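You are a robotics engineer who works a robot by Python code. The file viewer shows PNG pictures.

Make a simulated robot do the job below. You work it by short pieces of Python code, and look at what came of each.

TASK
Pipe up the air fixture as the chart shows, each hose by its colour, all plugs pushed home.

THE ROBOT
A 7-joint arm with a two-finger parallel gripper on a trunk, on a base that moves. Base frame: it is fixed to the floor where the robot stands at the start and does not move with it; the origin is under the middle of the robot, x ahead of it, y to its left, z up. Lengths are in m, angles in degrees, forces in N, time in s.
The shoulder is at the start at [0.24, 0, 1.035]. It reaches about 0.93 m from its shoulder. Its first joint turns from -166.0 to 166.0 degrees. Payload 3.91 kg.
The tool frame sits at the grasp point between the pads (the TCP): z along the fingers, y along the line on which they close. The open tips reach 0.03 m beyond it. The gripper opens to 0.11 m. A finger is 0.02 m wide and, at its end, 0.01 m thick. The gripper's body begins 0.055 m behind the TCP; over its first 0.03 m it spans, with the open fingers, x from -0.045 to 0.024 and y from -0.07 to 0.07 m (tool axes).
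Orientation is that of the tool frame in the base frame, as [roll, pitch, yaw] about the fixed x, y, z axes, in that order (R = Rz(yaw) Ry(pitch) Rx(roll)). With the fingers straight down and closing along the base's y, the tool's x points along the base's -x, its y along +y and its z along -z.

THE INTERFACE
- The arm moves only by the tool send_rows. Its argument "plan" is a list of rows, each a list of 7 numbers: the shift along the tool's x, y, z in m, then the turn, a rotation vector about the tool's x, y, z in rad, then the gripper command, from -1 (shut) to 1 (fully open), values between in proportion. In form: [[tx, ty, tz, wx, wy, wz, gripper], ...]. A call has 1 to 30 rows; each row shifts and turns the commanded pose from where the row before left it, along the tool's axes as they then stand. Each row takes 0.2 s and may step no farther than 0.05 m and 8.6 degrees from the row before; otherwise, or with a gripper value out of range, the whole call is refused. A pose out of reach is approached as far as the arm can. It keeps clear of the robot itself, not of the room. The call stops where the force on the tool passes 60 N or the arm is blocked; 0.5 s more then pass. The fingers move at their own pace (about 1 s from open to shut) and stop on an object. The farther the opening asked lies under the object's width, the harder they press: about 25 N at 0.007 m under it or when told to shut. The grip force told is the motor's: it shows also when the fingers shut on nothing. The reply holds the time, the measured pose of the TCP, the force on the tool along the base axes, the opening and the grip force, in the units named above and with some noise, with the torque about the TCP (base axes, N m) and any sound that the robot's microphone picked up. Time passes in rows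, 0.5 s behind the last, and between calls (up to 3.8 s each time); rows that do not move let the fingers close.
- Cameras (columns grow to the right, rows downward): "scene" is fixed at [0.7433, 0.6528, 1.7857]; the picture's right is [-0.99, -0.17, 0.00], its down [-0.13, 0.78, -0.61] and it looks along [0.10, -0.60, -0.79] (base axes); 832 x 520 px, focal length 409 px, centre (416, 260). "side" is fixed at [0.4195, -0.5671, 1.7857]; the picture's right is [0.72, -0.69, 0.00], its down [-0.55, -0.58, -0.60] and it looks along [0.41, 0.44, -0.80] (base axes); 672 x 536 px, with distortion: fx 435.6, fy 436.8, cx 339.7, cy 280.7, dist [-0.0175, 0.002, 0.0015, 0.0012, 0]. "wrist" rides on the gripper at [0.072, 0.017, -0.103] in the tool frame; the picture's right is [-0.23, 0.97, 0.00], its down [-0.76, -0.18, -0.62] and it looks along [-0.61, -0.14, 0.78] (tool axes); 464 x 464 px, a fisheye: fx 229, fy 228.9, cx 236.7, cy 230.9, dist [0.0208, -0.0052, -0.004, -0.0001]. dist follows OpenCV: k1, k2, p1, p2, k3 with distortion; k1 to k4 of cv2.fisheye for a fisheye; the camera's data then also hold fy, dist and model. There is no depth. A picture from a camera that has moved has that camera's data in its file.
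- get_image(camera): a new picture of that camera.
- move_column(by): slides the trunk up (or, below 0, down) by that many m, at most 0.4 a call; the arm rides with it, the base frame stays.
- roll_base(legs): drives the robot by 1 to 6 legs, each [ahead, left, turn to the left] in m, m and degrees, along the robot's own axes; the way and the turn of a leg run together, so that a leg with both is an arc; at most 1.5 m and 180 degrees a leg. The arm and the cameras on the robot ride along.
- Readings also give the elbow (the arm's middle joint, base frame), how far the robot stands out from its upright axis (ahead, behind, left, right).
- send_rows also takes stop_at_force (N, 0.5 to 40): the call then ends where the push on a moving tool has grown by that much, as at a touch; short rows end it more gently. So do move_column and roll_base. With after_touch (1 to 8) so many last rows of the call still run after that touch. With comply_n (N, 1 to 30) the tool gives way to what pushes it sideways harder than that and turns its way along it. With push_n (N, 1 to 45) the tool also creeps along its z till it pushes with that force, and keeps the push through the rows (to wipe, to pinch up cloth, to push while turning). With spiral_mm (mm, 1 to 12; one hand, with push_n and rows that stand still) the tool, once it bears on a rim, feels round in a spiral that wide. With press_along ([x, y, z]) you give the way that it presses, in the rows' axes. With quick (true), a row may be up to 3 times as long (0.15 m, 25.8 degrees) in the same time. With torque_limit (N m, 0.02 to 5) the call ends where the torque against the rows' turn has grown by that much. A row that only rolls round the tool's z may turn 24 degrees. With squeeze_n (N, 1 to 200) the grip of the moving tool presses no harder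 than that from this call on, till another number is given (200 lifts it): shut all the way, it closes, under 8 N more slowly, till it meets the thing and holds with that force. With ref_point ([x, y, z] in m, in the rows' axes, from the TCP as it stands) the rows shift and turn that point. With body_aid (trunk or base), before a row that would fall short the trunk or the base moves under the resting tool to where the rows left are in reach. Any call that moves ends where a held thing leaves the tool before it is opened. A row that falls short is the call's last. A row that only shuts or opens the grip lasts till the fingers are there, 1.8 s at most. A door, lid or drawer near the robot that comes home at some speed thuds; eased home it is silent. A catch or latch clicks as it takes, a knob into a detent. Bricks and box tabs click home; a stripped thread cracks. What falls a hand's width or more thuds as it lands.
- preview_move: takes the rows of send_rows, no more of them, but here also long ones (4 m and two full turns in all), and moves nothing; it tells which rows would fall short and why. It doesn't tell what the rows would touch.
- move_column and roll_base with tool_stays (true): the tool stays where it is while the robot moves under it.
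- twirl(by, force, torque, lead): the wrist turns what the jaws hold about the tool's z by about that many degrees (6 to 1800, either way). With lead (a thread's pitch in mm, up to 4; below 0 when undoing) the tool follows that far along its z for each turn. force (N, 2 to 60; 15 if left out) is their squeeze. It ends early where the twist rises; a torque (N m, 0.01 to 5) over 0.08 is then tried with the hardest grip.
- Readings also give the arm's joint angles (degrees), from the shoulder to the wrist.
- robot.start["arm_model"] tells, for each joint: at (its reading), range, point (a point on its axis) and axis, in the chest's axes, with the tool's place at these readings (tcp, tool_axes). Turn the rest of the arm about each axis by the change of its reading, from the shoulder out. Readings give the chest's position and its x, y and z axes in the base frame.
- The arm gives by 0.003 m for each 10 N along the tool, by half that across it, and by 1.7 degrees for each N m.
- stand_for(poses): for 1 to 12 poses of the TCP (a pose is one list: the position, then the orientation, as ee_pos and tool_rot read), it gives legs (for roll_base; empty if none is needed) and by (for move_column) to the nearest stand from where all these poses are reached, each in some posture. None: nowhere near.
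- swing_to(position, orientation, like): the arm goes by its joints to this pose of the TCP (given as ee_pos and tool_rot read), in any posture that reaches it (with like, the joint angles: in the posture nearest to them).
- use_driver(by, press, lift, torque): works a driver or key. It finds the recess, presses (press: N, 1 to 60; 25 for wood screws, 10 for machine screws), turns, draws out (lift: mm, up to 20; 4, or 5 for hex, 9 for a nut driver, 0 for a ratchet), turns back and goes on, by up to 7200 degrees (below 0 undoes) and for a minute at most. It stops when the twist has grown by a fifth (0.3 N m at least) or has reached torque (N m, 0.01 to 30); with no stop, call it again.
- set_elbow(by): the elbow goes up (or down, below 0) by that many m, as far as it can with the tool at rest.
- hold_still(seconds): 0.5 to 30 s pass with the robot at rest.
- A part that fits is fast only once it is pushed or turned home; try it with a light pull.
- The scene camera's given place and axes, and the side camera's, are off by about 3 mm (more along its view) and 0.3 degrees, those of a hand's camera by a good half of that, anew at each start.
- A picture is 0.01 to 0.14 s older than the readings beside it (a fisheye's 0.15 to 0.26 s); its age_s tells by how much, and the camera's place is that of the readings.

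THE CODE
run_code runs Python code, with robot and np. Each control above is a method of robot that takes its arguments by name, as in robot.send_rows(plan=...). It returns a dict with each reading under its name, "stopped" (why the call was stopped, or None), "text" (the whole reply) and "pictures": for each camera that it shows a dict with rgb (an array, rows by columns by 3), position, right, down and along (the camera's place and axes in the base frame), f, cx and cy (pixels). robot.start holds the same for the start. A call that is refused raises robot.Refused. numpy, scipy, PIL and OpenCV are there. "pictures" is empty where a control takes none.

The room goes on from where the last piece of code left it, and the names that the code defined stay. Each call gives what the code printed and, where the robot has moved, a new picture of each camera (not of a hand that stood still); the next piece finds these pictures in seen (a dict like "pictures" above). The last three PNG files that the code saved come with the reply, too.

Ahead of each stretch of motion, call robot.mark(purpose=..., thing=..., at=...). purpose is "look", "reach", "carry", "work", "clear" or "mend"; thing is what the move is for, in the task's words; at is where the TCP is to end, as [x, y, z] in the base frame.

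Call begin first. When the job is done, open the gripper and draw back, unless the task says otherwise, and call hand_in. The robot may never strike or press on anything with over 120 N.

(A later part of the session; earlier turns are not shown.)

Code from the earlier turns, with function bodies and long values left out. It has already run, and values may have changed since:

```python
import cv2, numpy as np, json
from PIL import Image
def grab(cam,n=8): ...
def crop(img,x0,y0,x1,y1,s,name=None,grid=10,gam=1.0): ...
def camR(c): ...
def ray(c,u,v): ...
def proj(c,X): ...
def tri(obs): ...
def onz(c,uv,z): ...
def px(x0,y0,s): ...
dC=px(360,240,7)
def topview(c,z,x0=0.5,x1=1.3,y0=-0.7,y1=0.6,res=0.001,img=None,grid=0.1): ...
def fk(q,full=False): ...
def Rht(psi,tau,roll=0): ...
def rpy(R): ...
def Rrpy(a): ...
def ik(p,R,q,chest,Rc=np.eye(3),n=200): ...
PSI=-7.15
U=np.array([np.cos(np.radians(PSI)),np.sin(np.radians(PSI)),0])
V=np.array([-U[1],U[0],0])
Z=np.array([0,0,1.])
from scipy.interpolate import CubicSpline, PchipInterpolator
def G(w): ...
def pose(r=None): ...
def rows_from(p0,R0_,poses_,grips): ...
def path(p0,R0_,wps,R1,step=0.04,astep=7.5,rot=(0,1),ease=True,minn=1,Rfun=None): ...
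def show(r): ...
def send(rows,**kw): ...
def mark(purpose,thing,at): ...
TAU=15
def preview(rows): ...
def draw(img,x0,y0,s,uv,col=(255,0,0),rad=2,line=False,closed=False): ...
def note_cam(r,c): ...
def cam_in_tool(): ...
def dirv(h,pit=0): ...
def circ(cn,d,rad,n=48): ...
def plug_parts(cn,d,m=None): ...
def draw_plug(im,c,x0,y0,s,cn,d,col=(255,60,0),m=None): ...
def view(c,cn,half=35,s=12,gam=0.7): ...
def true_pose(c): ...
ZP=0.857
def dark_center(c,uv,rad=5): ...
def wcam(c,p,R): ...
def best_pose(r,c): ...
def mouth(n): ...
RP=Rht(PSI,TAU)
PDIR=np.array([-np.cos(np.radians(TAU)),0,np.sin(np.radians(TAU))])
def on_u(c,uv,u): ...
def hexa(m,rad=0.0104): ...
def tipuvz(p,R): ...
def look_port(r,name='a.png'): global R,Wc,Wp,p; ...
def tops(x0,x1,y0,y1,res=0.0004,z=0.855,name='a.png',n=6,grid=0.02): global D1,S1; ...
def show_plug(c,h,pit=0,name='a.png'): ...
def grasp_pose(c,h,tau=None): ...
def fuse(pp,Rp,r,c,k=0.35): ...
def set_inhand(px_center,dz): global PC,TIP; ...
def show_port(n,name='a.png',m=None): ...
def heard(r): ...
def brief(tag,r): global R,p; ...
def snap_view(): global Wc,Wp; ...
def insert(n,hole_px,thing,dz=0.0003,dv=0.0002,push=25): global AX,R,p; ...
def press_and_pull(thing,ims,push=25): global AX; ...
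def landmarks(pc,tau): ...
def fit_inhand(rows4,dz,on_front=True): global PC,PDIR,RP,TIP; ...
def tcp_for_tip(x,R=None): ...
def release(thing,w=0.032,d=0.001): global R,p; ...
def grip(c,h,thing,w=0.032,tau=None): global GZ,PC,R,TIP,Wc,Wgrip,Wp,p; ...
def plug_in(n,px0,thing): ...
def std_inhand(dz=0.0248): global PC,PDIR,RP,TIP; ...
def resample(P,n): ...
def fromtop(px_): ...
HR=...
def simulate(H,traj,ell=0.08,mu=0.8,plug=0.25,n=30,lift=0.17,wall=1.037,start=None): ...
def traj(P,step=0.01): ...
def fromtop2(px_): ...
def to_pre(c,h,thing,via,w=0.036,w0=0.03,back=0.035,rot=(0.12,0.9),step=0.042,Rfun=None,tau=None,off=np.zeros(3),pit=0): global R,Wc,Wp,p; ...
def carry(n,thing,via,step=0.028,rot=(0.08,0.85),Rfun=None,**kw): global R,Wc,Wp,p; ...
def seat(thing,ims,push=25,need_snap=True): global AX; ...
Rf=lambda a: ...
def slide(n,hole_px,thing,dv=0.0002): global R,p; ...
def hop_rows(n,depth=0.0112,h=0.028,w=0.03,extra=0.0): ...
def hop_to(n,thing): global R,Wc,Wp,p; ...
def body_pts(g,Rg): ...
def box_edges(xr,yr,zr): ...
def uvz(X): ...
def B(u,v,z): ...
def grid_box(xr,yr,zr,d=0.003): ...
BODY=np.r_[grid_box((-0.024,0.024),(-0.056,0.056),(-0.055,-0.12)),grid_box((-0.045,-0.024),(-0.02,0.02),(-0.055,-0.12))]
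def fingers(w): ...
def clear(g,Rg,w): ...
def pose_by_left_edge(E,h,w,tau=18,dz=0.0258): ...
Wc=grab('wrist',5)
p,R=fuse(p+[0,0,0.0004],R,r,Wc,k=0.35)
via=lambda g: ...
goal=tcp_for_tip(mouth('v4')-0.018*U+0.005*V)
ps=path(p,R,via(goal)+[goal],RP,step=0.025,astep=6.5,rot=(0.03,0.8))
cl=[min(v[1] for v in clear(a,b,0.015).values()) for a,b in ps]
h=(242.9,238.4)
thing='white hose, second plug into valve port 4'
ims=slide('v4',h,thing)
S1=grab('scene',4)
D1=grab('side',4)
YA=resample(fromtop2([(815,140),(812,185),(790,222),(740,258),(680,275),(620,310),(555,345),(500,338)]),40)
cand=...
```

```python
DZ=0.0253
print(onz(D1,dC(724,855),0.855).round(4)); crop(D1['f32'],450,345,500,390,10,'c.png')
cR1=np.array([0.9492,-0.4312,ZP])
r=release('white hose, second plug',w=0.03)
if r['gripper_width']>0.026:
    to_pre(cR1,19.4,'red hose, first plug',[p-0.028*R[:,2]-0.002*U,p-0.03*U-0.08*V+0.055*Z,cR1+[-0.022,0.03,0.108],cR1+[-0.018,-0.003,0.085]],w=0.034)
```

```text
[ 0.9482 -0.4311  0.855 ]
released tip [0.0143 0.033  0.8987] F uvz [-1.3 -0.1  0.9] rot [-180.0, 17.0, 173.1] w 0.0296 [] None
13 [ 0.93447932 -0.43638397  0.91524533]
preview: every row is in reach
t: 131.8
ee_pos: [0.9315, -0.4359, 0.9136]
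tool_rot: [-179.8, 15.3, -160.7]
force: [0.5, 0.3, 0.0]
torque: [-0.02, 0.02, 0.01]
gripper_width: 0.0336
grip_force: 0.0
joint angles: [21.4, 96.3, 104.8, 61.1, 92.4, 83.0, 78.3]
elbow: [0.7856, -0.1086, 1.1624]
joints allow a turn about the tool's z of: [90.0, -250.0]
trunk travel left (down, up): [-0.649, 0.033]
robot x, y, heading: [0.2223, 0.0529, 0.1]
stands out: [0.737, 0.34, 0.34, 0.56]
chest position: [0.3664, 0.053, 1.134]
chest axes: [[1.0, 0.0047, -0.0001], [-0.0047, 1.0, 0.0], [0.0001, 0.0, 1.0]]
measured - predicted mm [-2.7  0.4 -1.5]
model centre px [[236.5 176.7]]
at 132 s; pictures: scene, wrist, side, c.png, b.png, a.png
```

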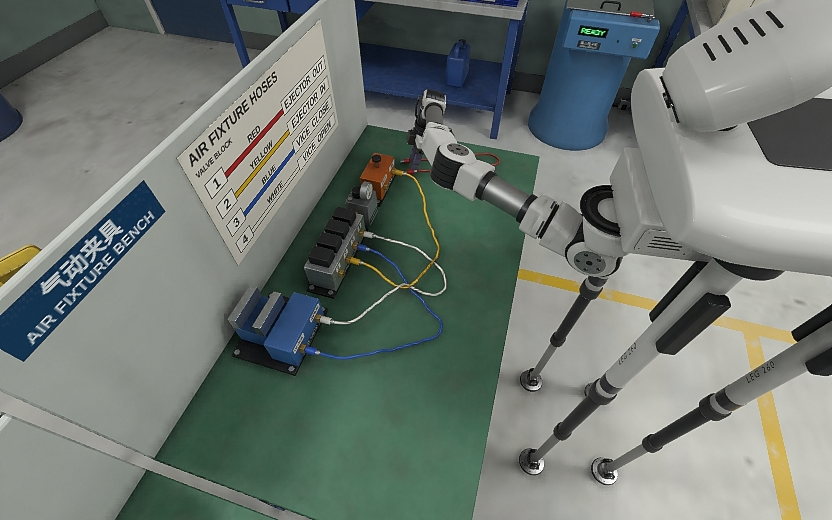

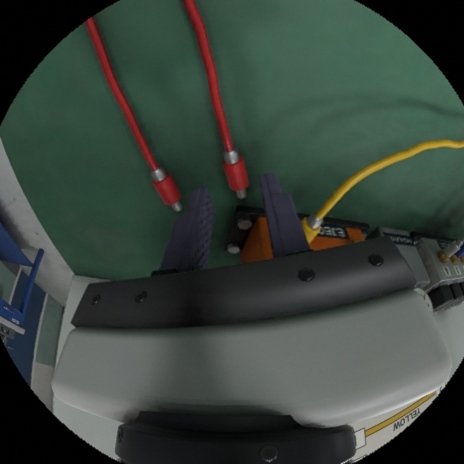

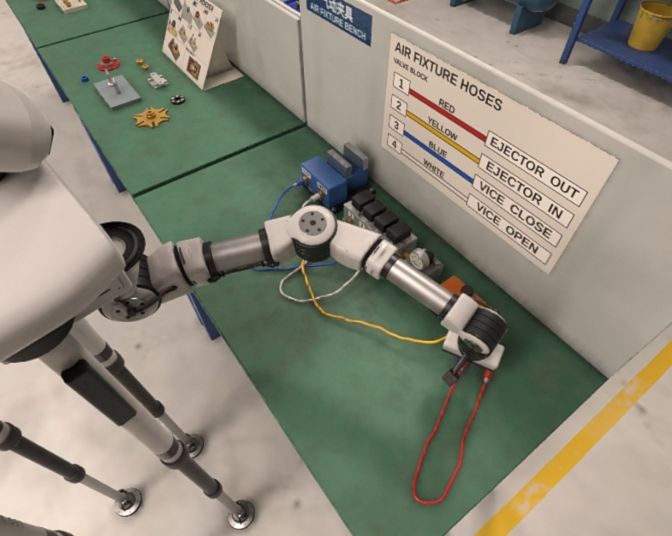

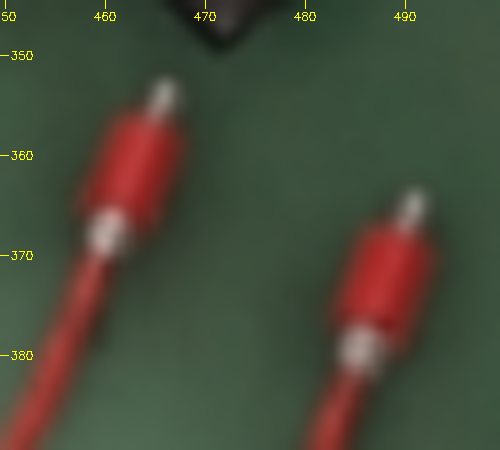

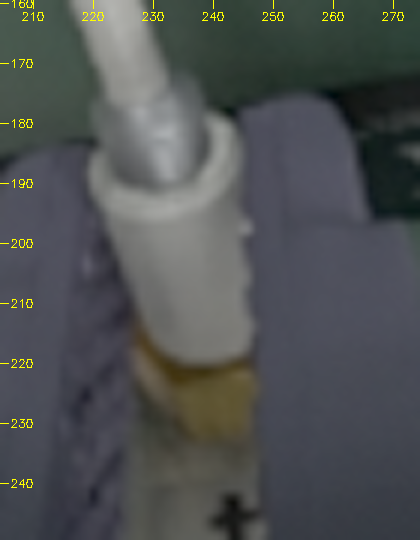

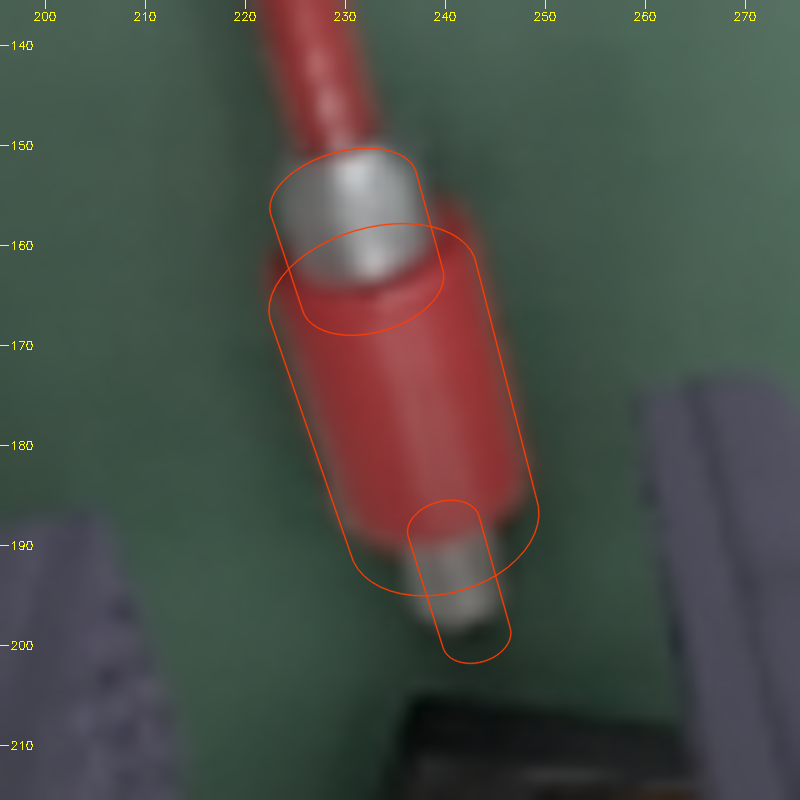

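```python
p=p+[0,0,-0.0004]; Wp=wcam(Wc,p,R)
cR1=onz(Wp,(235.9,173.1),ZP); print(cR1)
grip(cR1,19.2,'red hose, first plug',w=0.029)
```

```text
[ 0.94528104 -0.4321078   0.857     ]
preview: every row is in reach
t: 133.6
ee_pos: [0.9384, -0.434, 0.8823]
tool_rot: [180.0, 14.9, -160.8]
force: [-1.0, 0.0, -0.2]
torque: [0.01, 0.01, -0.01]
gripper_width: 0.0147
grip_force: 24.9
joint angles: [21.9, 93.5, 106.0, 58.8, 93.4, 80.7, 79.3]
elbow: [0.7893, -0.1091, 1.1463]
joints allow a turn about the tool's z of: [90.0, -250.0]
trunk travel left (down, up): [-0.649, 0.033]
robot x, y, heading: [0.2223, 0.0529, 0.1]
stands out: [0.744, 0.34, 0.34, 0.559]
chest position: [0.3663, 0.053, 1.1339]
chest axes: [[1.0, 0.0047, 0.0], [-0.0047, 1.0, 0.0], [0.0, 0.0, 1.0]]
measured - predicted mm [-1.   0.1  0.8]
dz 0.0256
at 134 s; pictures: scene, wrist, side, a.png
```

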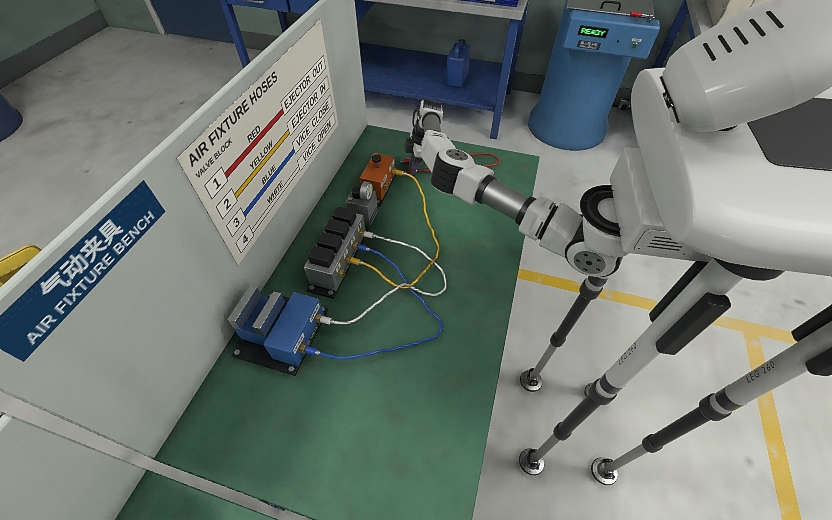

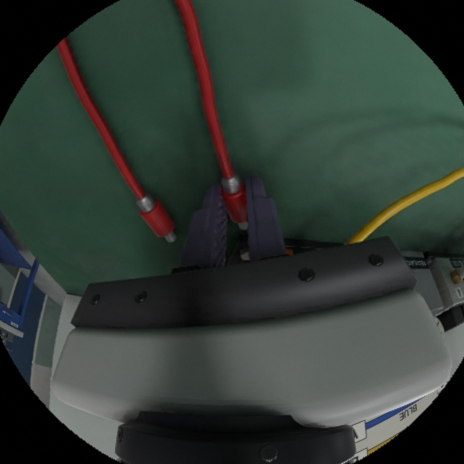

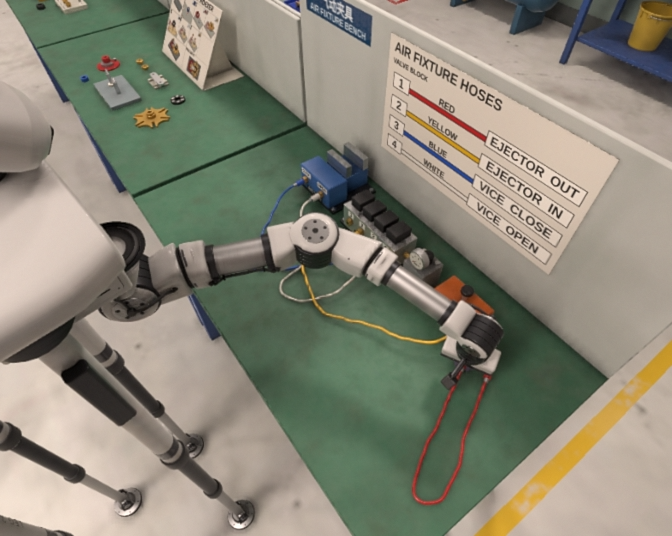

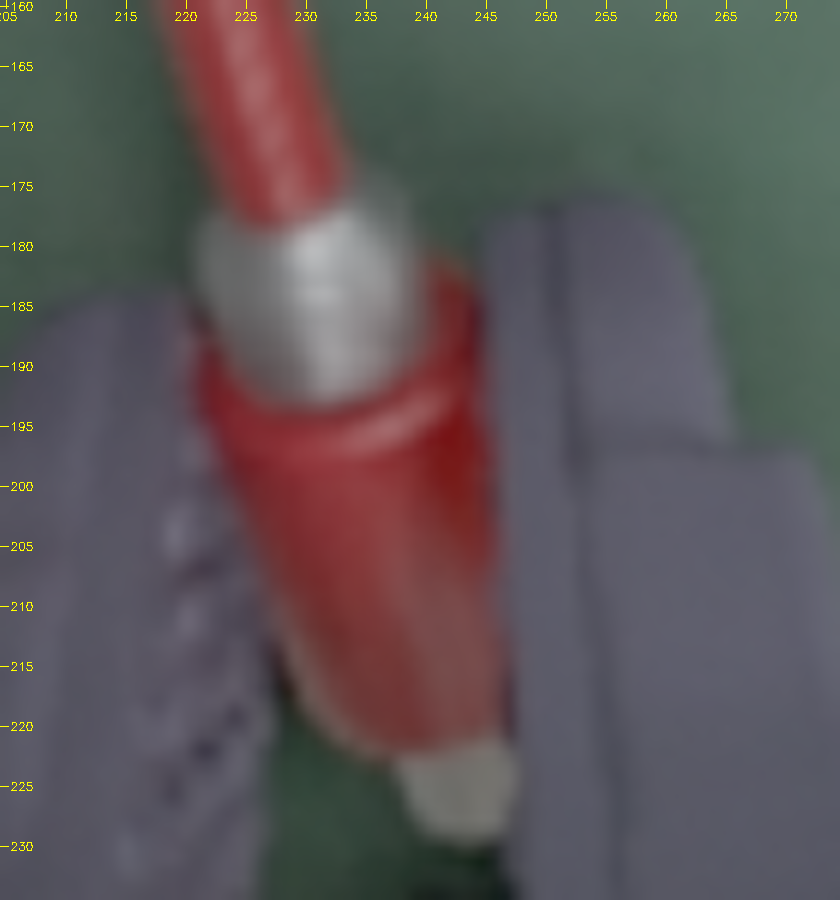

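```python
fit_inhand([178.5,193.7,222.5,229.6],0.0255)
tau_i=np.degrees(np.arctan2(PDIR[2],-PDIR[0]))
goal=tcp_for_tip(mouth('v1')-0.018*U+0.005*V)
WP=np.array([p,p+[-0.008,0.003,0.028],[0.86,-0.36,0.945],[0.775,-0.255,0.95],[0.735,-0.07,0.95],[0.775,0.06,0.955],[0.865,0.082,0.952],goal-0.032*U+0.002*V+0.005*Z,goal])
sW=np.r_[0,np.cumsum(np.linalg.norm(np.diff(WP,axis=0),axis=1))]; HD=[19.2,20,36,54,62,35,0,PSI,PSI]
cs=PchipInterpolator(sW,WP); hs=PchipInterpolator(sW,HD); tt=np.linspace(0,sW[-1],800); Q=cs(tt); Hh=hs(tt)
c_=np.r_[0,np.cumsum(np.maximum(np.linalg.norm(np.diff(Q,axis=0),axis=1)/np.interp(tt[1:],[0,0.05,sW[-1]-0.1,sW[-1]],[0.022,0.042,0.042,0.016]),np.abs(np.diff(Hh))/7.8))]
n=int(np.ceil(c_[-1])); ts=np.interp(np.arange(1,n+1)/n*c_[-1],c_,tt)
ps=[(cs(t),Rht(float(hs(t)),TAU+(tau_i-TAU)*t/sW[-1])) for t in ts]; ps+= [ps[-1]]*min(2,30-n); print(n,len(ps))
rows=rows_from(p,R,ps,[-1]*len(ps))
if len(rows)<=30 and preview(rows):
    mark('carry','red hose, first plug to valve port 1',goal); r=send(rows)
    Wc=grab('wrist',5); p,R=fuse(goal,RP,r,Wc,k=0.5); Wp=wcam(Wc,p,R); show_port('v1')
```

```text
PC [-0.005   0.      0.0266] nose-down -1.0 res [-0.25  0.28  0.07 -0.09]
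25 27
preview: would fall short: row 14, 15 (row 14: joint 4 at its end (1 is at the shoulder); short by 0.028 m and 6.0 degrees; another posture of the arm reaches the last pose; with body_aid the robot looks for a place from which the rows are in reach)
at 134 s; pictures: scene, wrist, side
```

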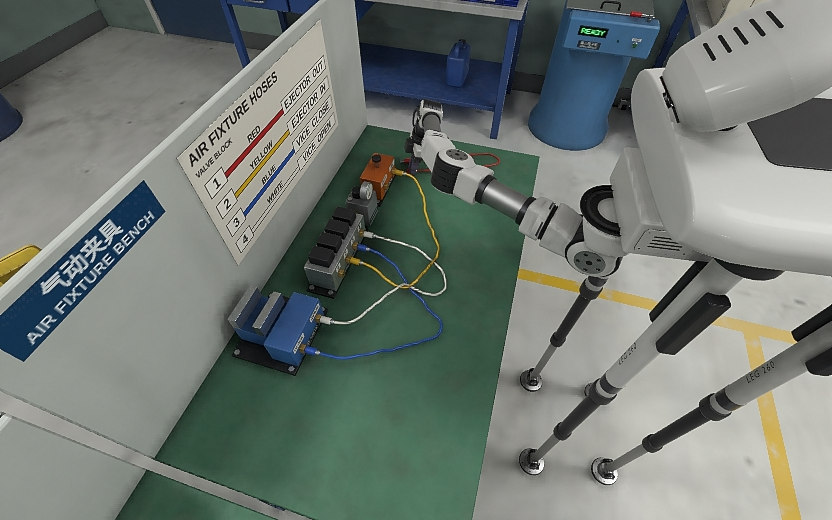

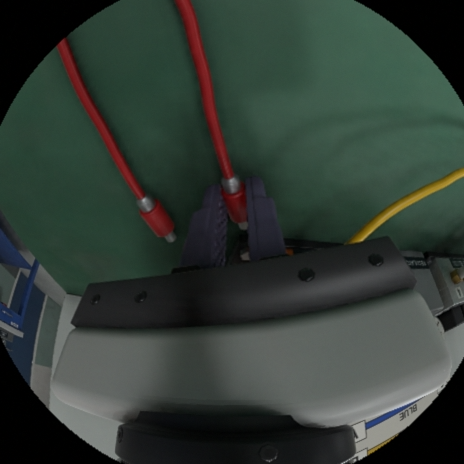

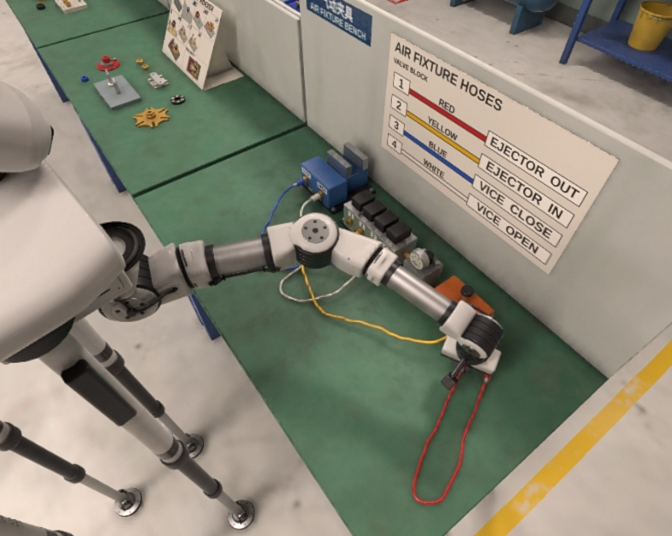

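```python
WP=np.array([p,p+[-0.008,0.003,0.028],[0.86,-0.36,0.945],[0.785,-0.25,0.95],[0.768,-0.08,0.95],[0.81,0.055,0.955],[0.88,0.08,0.952],goal-0.032*U+0.002*V+0.005*Z,goal])
sW=np.r_[0,np.cumsum(np.linalg.norm(np.diff(WP,axis=0),axis=1))]; HD=[19.2,20,36,54,62,40,3,PSI,PSI]
cs=PchipInterpolator(sW,WP); hs=PchipInterpolator(sW,HD); tt=np.linspace(0,sW[-1],800); Q=cs(tt); Hh=hs(tt)
c_=np.r_[0,np.cumsum(np.maximum(np.linalg.norm(np.diff(Q,axis=0),axis=1)/np.interp(tt[1:],[0,0.05,sW[-1]-0.1,sW[-1]],[0.022,0.038,0.038,0.016]),np.abs(np.diff(Hh))/7.5))]
n=int(np.ceil(c_[-1])); ts=np.interp(np.arange(1,n+1)/n*c_[-1],c_,tt)
ps=[(cs(t),Rht(float(hs(t)),TAU+(tau_i-TAU)*t/sW[-1])) for t in ts]; ps+= [ps[-1]]*min(2,30-n); print(n,len(ps))
rows=rows_from(p,R,ps,[-1]*len(ps))
if len(rows)<=30 and preview(rows):
    mark('carry','red hose, first plug to valve port 1',goal); r=send(rows)
    Wc=grab('wrist',5); p,R=fuse(goal,RP,r,Wc,k=0.5); Wp=wcam(Wc,p,R); show_port('v1')
```

```text
26 28
preview: every row is in reach
t: 139.3
ee_pos: [0.988, 0.0681, 0.9241]
tool_rot: [179.9, 14.1, 172.9]
force: [-0.9, 1.1, -0.5]
mean force: [0.41, -0.01, -0.22]
torque: [-0.03, -0.04, 0.0]
gripper_width: 0.0147
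grip_force: 24.9
joint angles: [-56.3, 97.8, 97.0, 109.3, 95.6, 71.2, 132.5]
elbow: [0.6917, 0.3313, 1.1751]
joints allow a turn about the tool's z of: [40.0, -320.0]
trunk travel left (down, up): [-0.649, 0.033]
robot x, y, heading: [0.2223, 0.0529, 0.1]
stands out: [0.794, 0.34, 0.35, 0.34]
chest position: [0.3641, 0.052, 1.1318]
chest axes: [[1.0, 0.0047, 0.0001], [-0.0047, 1.0, 0.0], [-0.0001, 0.0, 1.0]]
measured - predicted mm [1.3 0.9 2. ]
mouth px [[242.5 239.6]] tip [-0.0174  0.1892  0.8978]
at 139 s; pictures: scene, wrist, side, a.png
```

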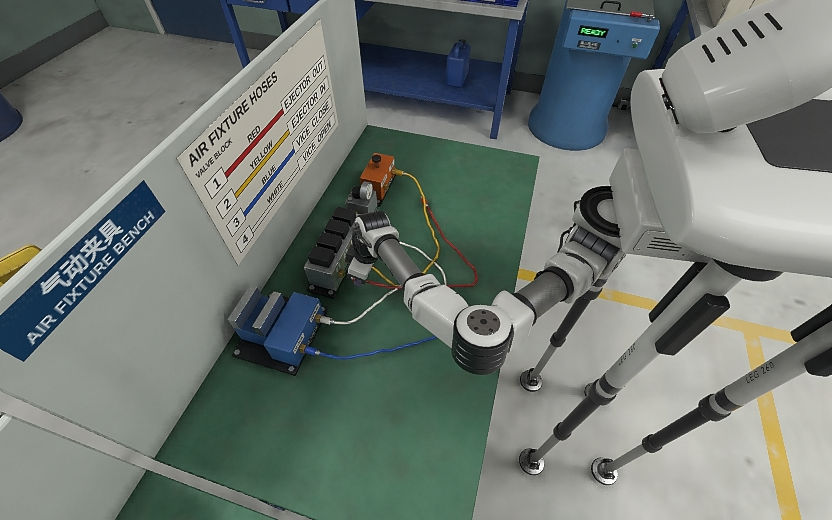

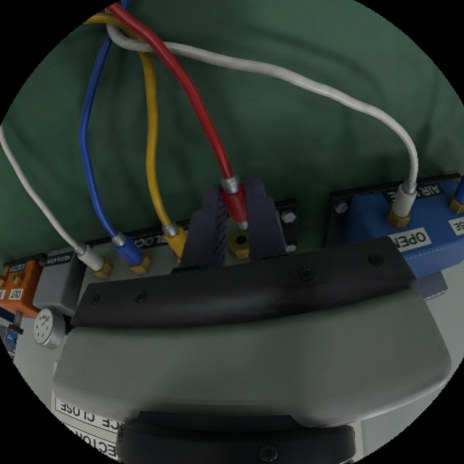

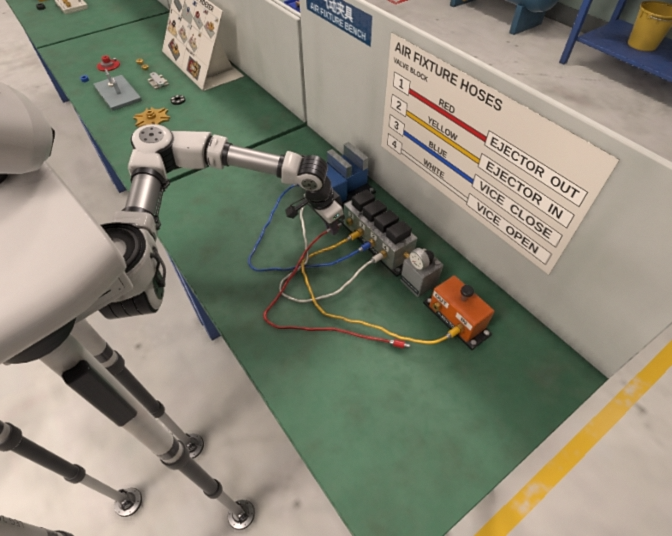

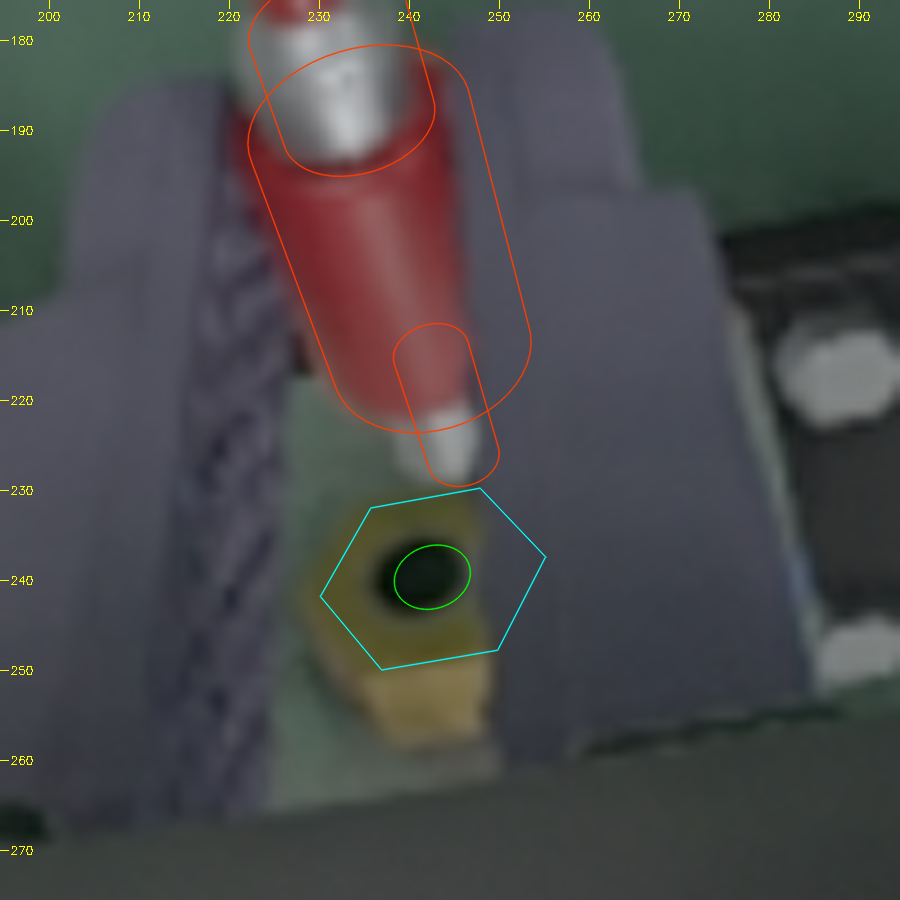

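```python
plug_in('v1',(241.1,239.5),'red hose, first plug into valve port 1')
f=tops(0.80,0.98,-0.38,-0.20,res=0.0003,name='b.png')
```

```text
[240.9 239.6]
mouth seen v,z 0.1822 0.8965
preview: every row is in reach
slide tip [0.0117 0.1835 0.897 ] F uvz [-0.   3.4 -0.7] rot [179.6, 14.0, 173.0] w 0.0147 [] stopped in row 7: the force on the tool changed by as much as was asked; the commanded pose now lies on the row's line, as far along as the tool got
press tip [0.0161 0.1845 0.897 ] F uvz [-21.3   3.1   0.5] rot [179.6, 12.8, 172.9] w 0.0148 ['heard: snap'] None
ease tip [0.0161 0.1844 0.897 ] F uvz [-1.5  3.1 -2.6] rot [179.6, 13.6, 172.9] w 0.0147 [] None
pull tip [0.0159 0.1836 0.8973] F uvz [ 6.   2.6 -2.9] rot [179.7, 14.1, 172.9] w 0.0147 [] None
at 145 s; pictures: scene, wrist, side, a.png, b.png
```

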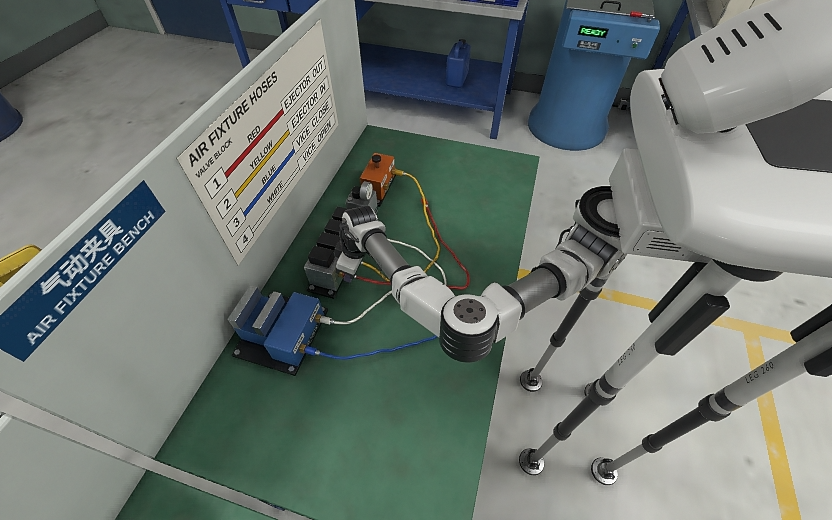

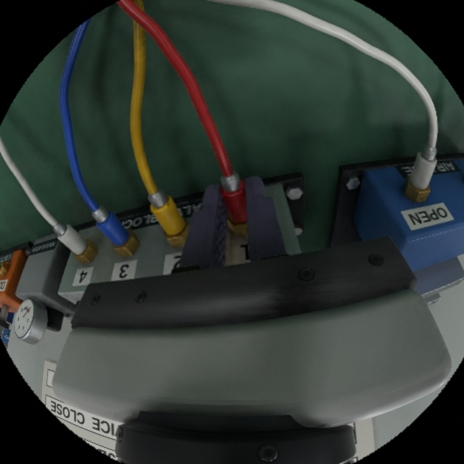

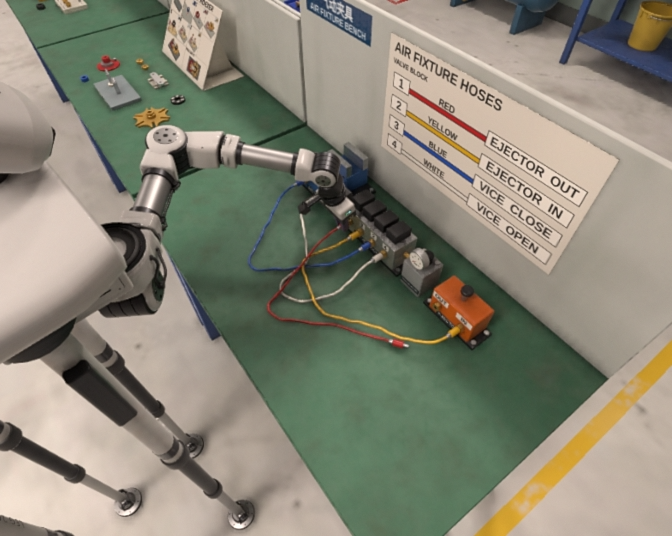

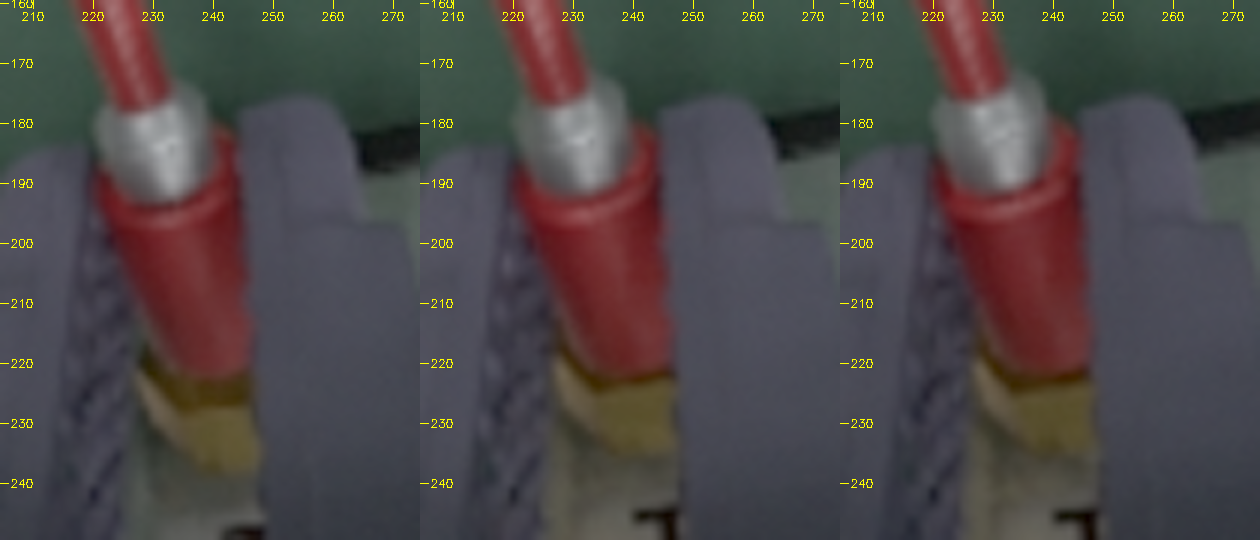

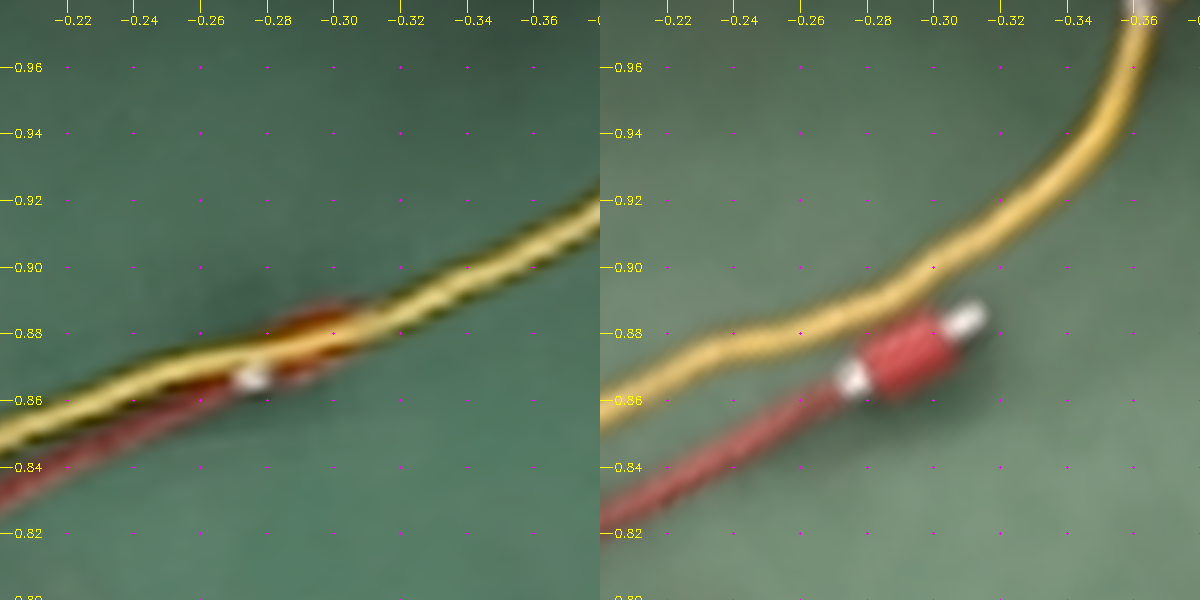

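```python
def trace_yellow(c,x0,x1,y0,y1,by):
    im=c['f32']; m=np.clip((im[...,0]-im[...,2])-45,0,None)*(im[...,1]>0.62*im[...,0]); out=[]
    if by=='row':
        for y in range(y0,y1):
            w=m[y,x0:x1]**2
            if w.sum()>50: k=np.argmax(w); a=np.arange(max(0,k-4),min(len(w),k+5)); out.append((x0+(w[a]*a).sum()/w[a].sum(),y))
    else:
        for x in range(x0,x1):
            w=m[y0:y1,x]**2
            if w.sum()>50: k=np.argmax(w); a=np.arange(max(0,k-4),min(len(w),k+5)); out.append((x,y0+(w[a]*a).sum()/w[a].sum()))
    return np.array(out)
ts_=trace_yellow(S1,405,445,176,250,'row'); td=trace_yellow(D1,335,447,312,350,'col')
from scipy.spatial import cKDTree
dense=resample(ts_,600); kd=cKDTree(dense); YC=[]
for uv in td[::5]:
    zs=np.arange(0.85,0.91,0.0005); X=np.array([onz(D1,uv,z) for z in zs]); d,_=kd.query(proj(S1,X)); k=np.argmin(d); YC.append(X[k]+[0,0,0.002])
YC=np.array(YC)
cR2=np.array([0.8762,-0.2925,ZP]); fw=dirv(-61); lf=dirv(29)
for X in YC: print(X.round(4),'along %.3f left %.3f up %.3f'%((X-cR2)@fw,(X-cR2)@lf,X[2]-ZP))
crop(S1['f32'],412,185,447,230,20,'a.png',grid=5,gam=0.7)
```

```text
[ 0.8161 -0.1333  0.857 ] along -0.168 left 0.025 up -0.000
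[ 0.8227 -0.1445  0.8585] along -0.155 left 0.025 up 0.001
[ 0.8283 -0.1568  0.859 ] along -0.142 left 0.024 up 0.002
[ 0.8327 -0.1702  0.862 ] along -0.128 left 0.021 up 0.005
[ 0.8402 -0.1802  0.8635] along -0.116 left 0.023 up 0.006
[ 0.8469 -0.1909  0.865 ] along -0.103 left 0.024 up 0.008
[ 0.8522 -0.203   0.866 ] along -0.090 left 0.022 up 0.009
[ 0.8571 -0.2153  0.8675] along -0.077 left 0.021 up 0.010
[ 0.8622 -0.2271  0.8695] along -0.064 left 0.019 up 0.012
[ 0.8671 -0.2391  0.8715] along -0.051 left 0.018 up 0.014
[ 0.8698 -0.2531  0.8725] along -0.038 left 0.013 up 0.015
[ 0.8722 -0.267   0.874 ] along -0.024 left 0.009 up 0.017
[ 0.8769 -0.279   0.8735] along -0.011 left 0.007 up 0.016
[ 0.88   -0.2919  0.876 ] along 0.001 left 0.004 up 0.019
[ 0.8855 -0.3023  0.879 ] along 0.013 left 0.003 up 0.022
[ 0.8914 -0.3125  0.881 ] along 0.025 left 0.004 up 0.024
[ 0.8966 -0.3234  0.8825] along 0.037 left 0.003 up 0.025
[ 0.9024 -0.3333  0.885 ] along 0.048 left 0.003 up 0.028
[ 0.9086 -0.343   0.887 ] along 0.060 left 0.004 up 0.030
[ 0.9154 -0.3519  0.8895] along 0.071 left 0.005 up 0.032
[ 0.9234 -0.3596  0.8925] along 0.082 left 0.009 up 0.035
[ 0.9344 -0.3653  0.894 ] along 0.092 left 0.016 up 0.037
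[ 0.9455 -0.3704  0.8975] along 0.102 left 0.023 up 0.040
at 145 s; pictures: a.png
```

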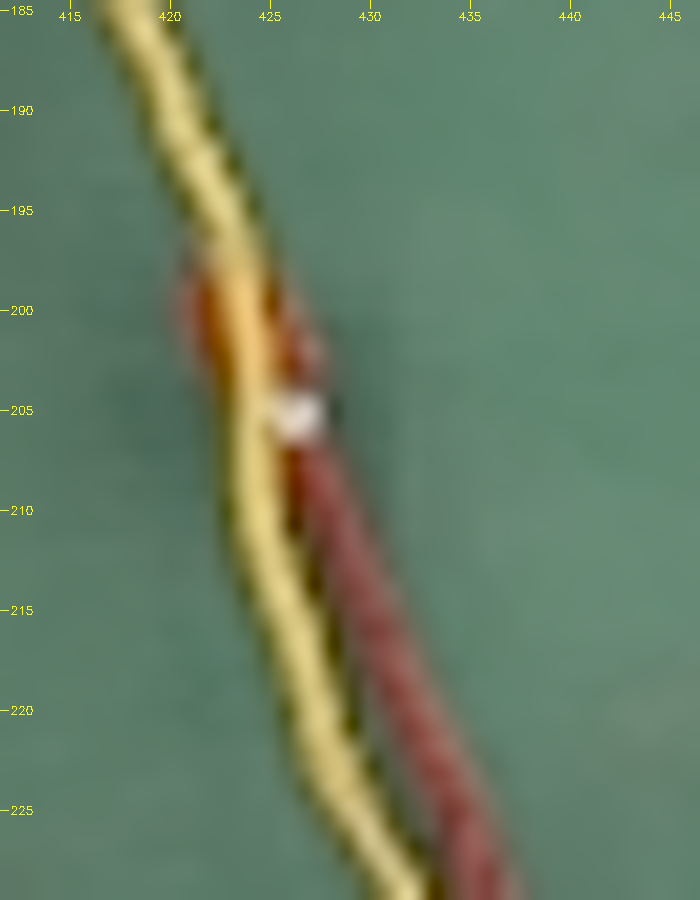

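```python
def release(thing,w=0.032,d=0.001):
    global p,R
    mark('clear',thing,p+d*U)
    t=R.T@(d*U)
    r=robot.send_rows(plan=[[*map(float,t),0,0,0,G(w)],[0,0,0,0,0,0,G(w)]]); brief('released',r)
    c=grab('wrist',4); crop(c['f32'],40,150,280,290,5,'b.png',grid=0,gam=0.6); p,R=best_pose(r,c); return r
r=release('red hose, first plug',w=0.03)
g,Rg=grasp_pose(cR2,-61); A=g+0.028*fw-0.039*lf+0.0145*Z
ps=path(p,R,[p-0.028*R[:,2]-0.002*U,p-0.04*U-0.08*V+0.056*Z,A+[0.012,0.05,0.082],A+[0,0.002,0.04],A],Rg,rot=(0.12,0.8),step=0.04); ps+=[ps[-1]]*2
rows=rows_from(p,R,ps,[G(0.03)]*3+[G(0.027)]*(len(ps)-3))
def dyel(a,b,w): X=a+np.r_[fingers(w),BODY]@b.T; return cKDTree(X).query(resample(YC,150))[0].min()
print(len(rows),[round(dyel(a,b,0.027)*1000) for a,b in ps[-8:]])
if r['gripper_width']>0.026 and preview(rows):
    mark('reach','red hose, second plug',g); r=send(rows)
    Wc=grab('wrist',5); p,R=fuse(A,Rg,r,Wc,k=0.6); Wp=wcam(Wc,p,R)
    im,x0,y0,s=view(Wp,cR2,half=60,s=7,gam=0.7); draw_plug(im,Wp,x0,y0,s,cR2,fw); draw(im,x0,y0,s,proj(Wp,YC),(0,255,255),line=True); Image.fromarray(im).save('a.png'); print(proj(Wp,cR2))
```

```text
released tip [0.0145 0.1829 0.8984] F uvz [ 0.4 -0.7 -0.4] rot [-179.8, 13.8, 172.7] w 0.0296 [] None
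16 [76, 74, 69, 42, 18, 11, 11, 11]
preview: every row is in reach
t: 149.0
ee_pos: [0.8547, -0.3321, 0.8934]
tool_rot: [179.7, 14.9, 119.0]
force: [-0.4, -0.1, -1.0]
mean force: [-0.16, -0.1, -0.37]
torque: [-0.03, -0.01, 0.01]
gripper_width: 0.0269
grip_force: 0.1
joint angles: [-8.0, 94.6, 99.5, 104.2, 97.1, 67.7, 142.9]
elbow: [0.825, 0.0718, 1.1536]
joints allow a turn about the tool's z of: [30.0, -340.0]
trunk travel left (down, up): [-0.647, 0.036]
robot x, y, heading: [0.2223, 0.0529, 0.1]
stands out: [0.681, 0.34, 0.34, 0.421]
chest position: [0.3637, 0.0519, 1.1317]
chest axes: [[1.0, 0.0047, 0.0], [-0.0047, 1.0, 0.0], [0.0, 0.0, 1.0]]
measured - predicted mm [ 2.2 -1.6 -3.1]
[[287.5314549  136.48968203]]
at 149 s; pictures: scene, wrist, side, b.png, a.png
```

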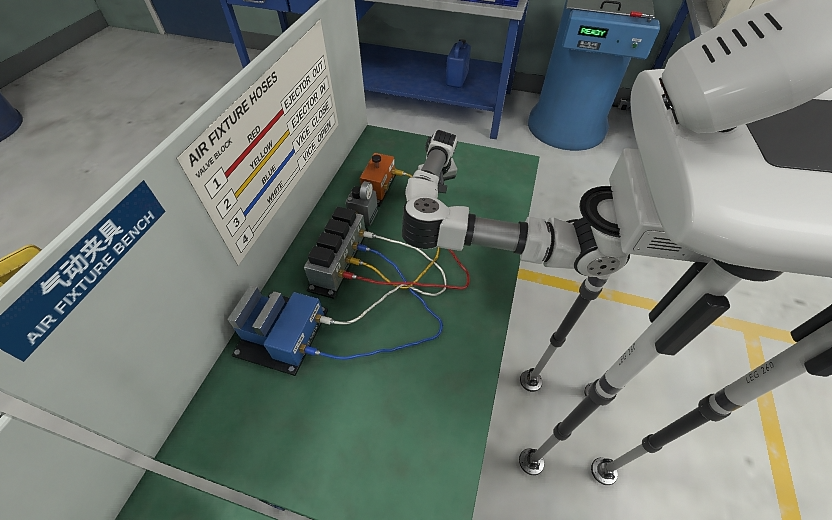

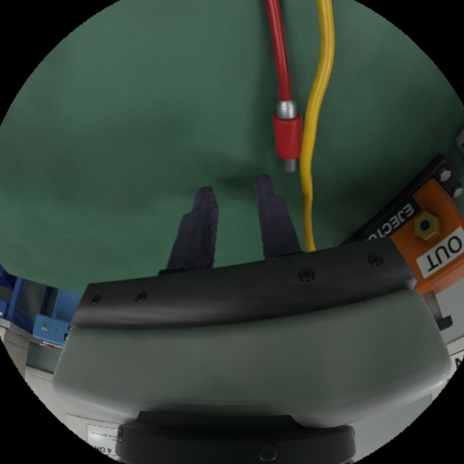

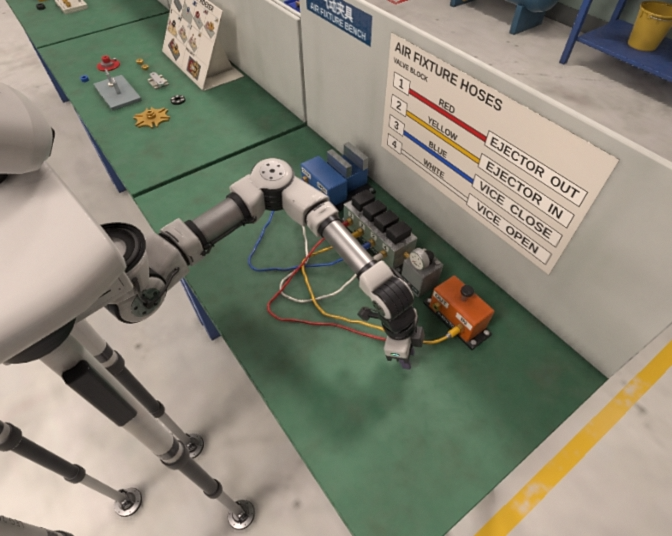

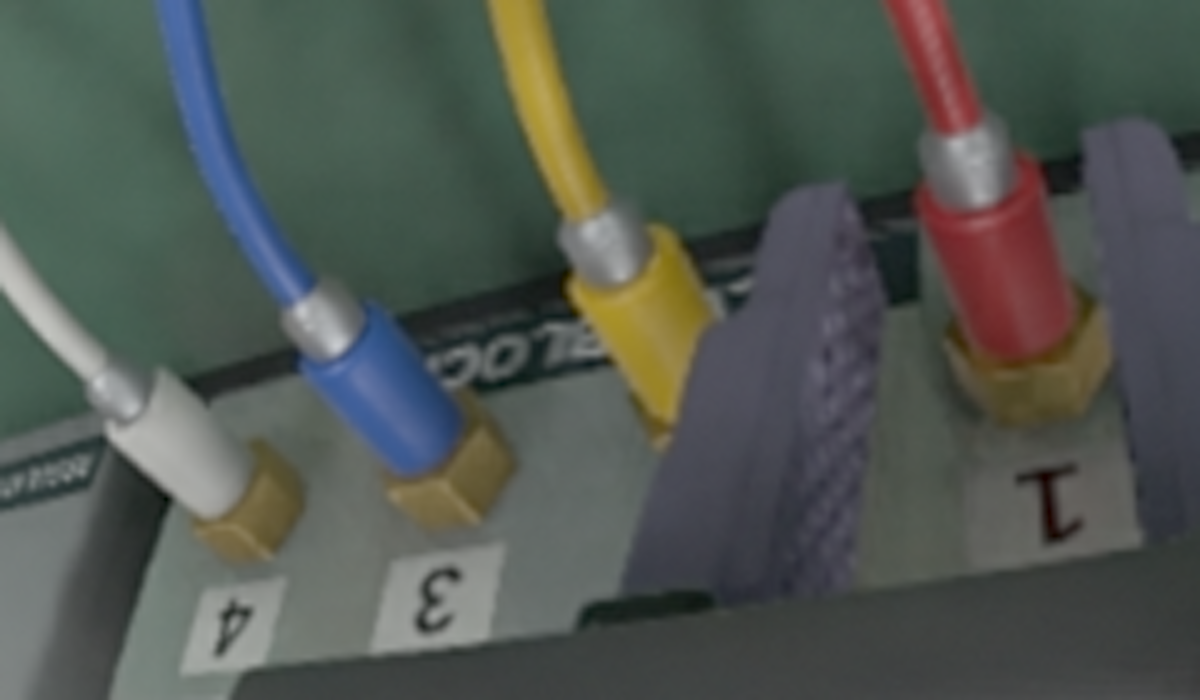

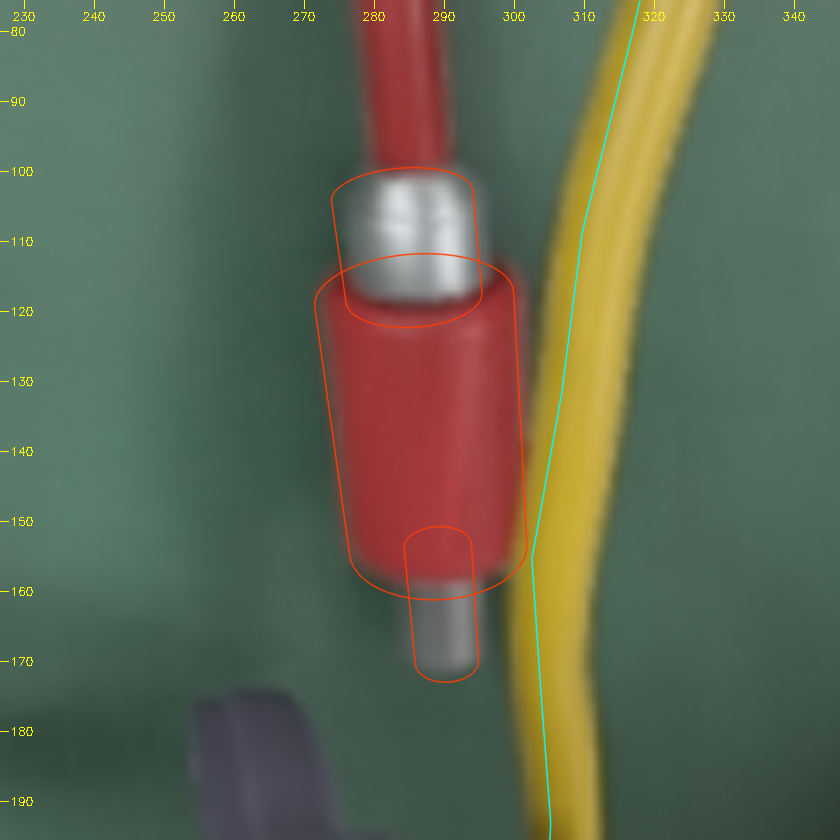

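```python
p=p+[0.0004,-0.0003,-0.0006]; Wp=wcam(Wc,p,R)
cR2=onz(Wp,(288.0,134.6),ZP); print(cR2)
fw=dirv(-62); lf=dirv(28); g,Rg=grasp_pose(cR2,-62); g=g+0.0003*Z
ps=path(p,R,[g+0.032*fw-0.022*lf+0.0145*Z,g+0.031*fw-0.002*lf+0.0145*Z,g+0.02*fw+0.008*Z,g+0.008*fw+0.002*Z,g],Rg,step=0.011); ps+=[ps[-1]]*2
rows=rows_from(p,R,ps,[G(0.029)]*len(ps)); print(len(rows))
if preview(rows):
    mark('reach','red hose, second plug',g); r=send(rows)
    Wc=grab('wrist',5); p,R=fuse(g,Rg,r,Wc,k=0.5); Wp=wcam(Wc,p,R); show_plug(cR2,-62)
```

```text
[ 0.87605729 -0.29125922  0.857     ]
10
preview: every row is in reach
t: 151.1
ee_pos: [0.871, -0.2852, 0.8838]
tool_rot: [179.7, 15.0, 117.9]
force: [-1.0, -0.5, 0.4]
mean force: [-0.16, -0.74, -0.29]
torque: [0.01, 0.0, -0.01]
gripper_width: 0.0294
grip_force: 0.1
joint angles: [-15.3, 93.6, 100.1, 107.5, 97.9, 66.5, 147.9]
elbow: [0.8201, 0.1159, 1.1509]
joints allow a turn about the tool's z of: [20.0, -340.0]
trunk travel left (down, up): [-0.647, 0.036]
robot x, y, heading: [0.2223, 0.0529, 0.1]
stands out: [0.698, 0.34, 0.34, 0.374]
chest position: [0.3637, 0.0519, 1.1328]
chest axes: [[1.0, 0.0047, 0.0], [-0.0047, 1.0, 0.0001], [0.0, -0.0001, 1.0]]
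measured - predicted mm [-2.4  0.2  2. ]
model centre px [[238.4 196.2]]
at 151 s; pictures: scene, wrist, side, a.png
```

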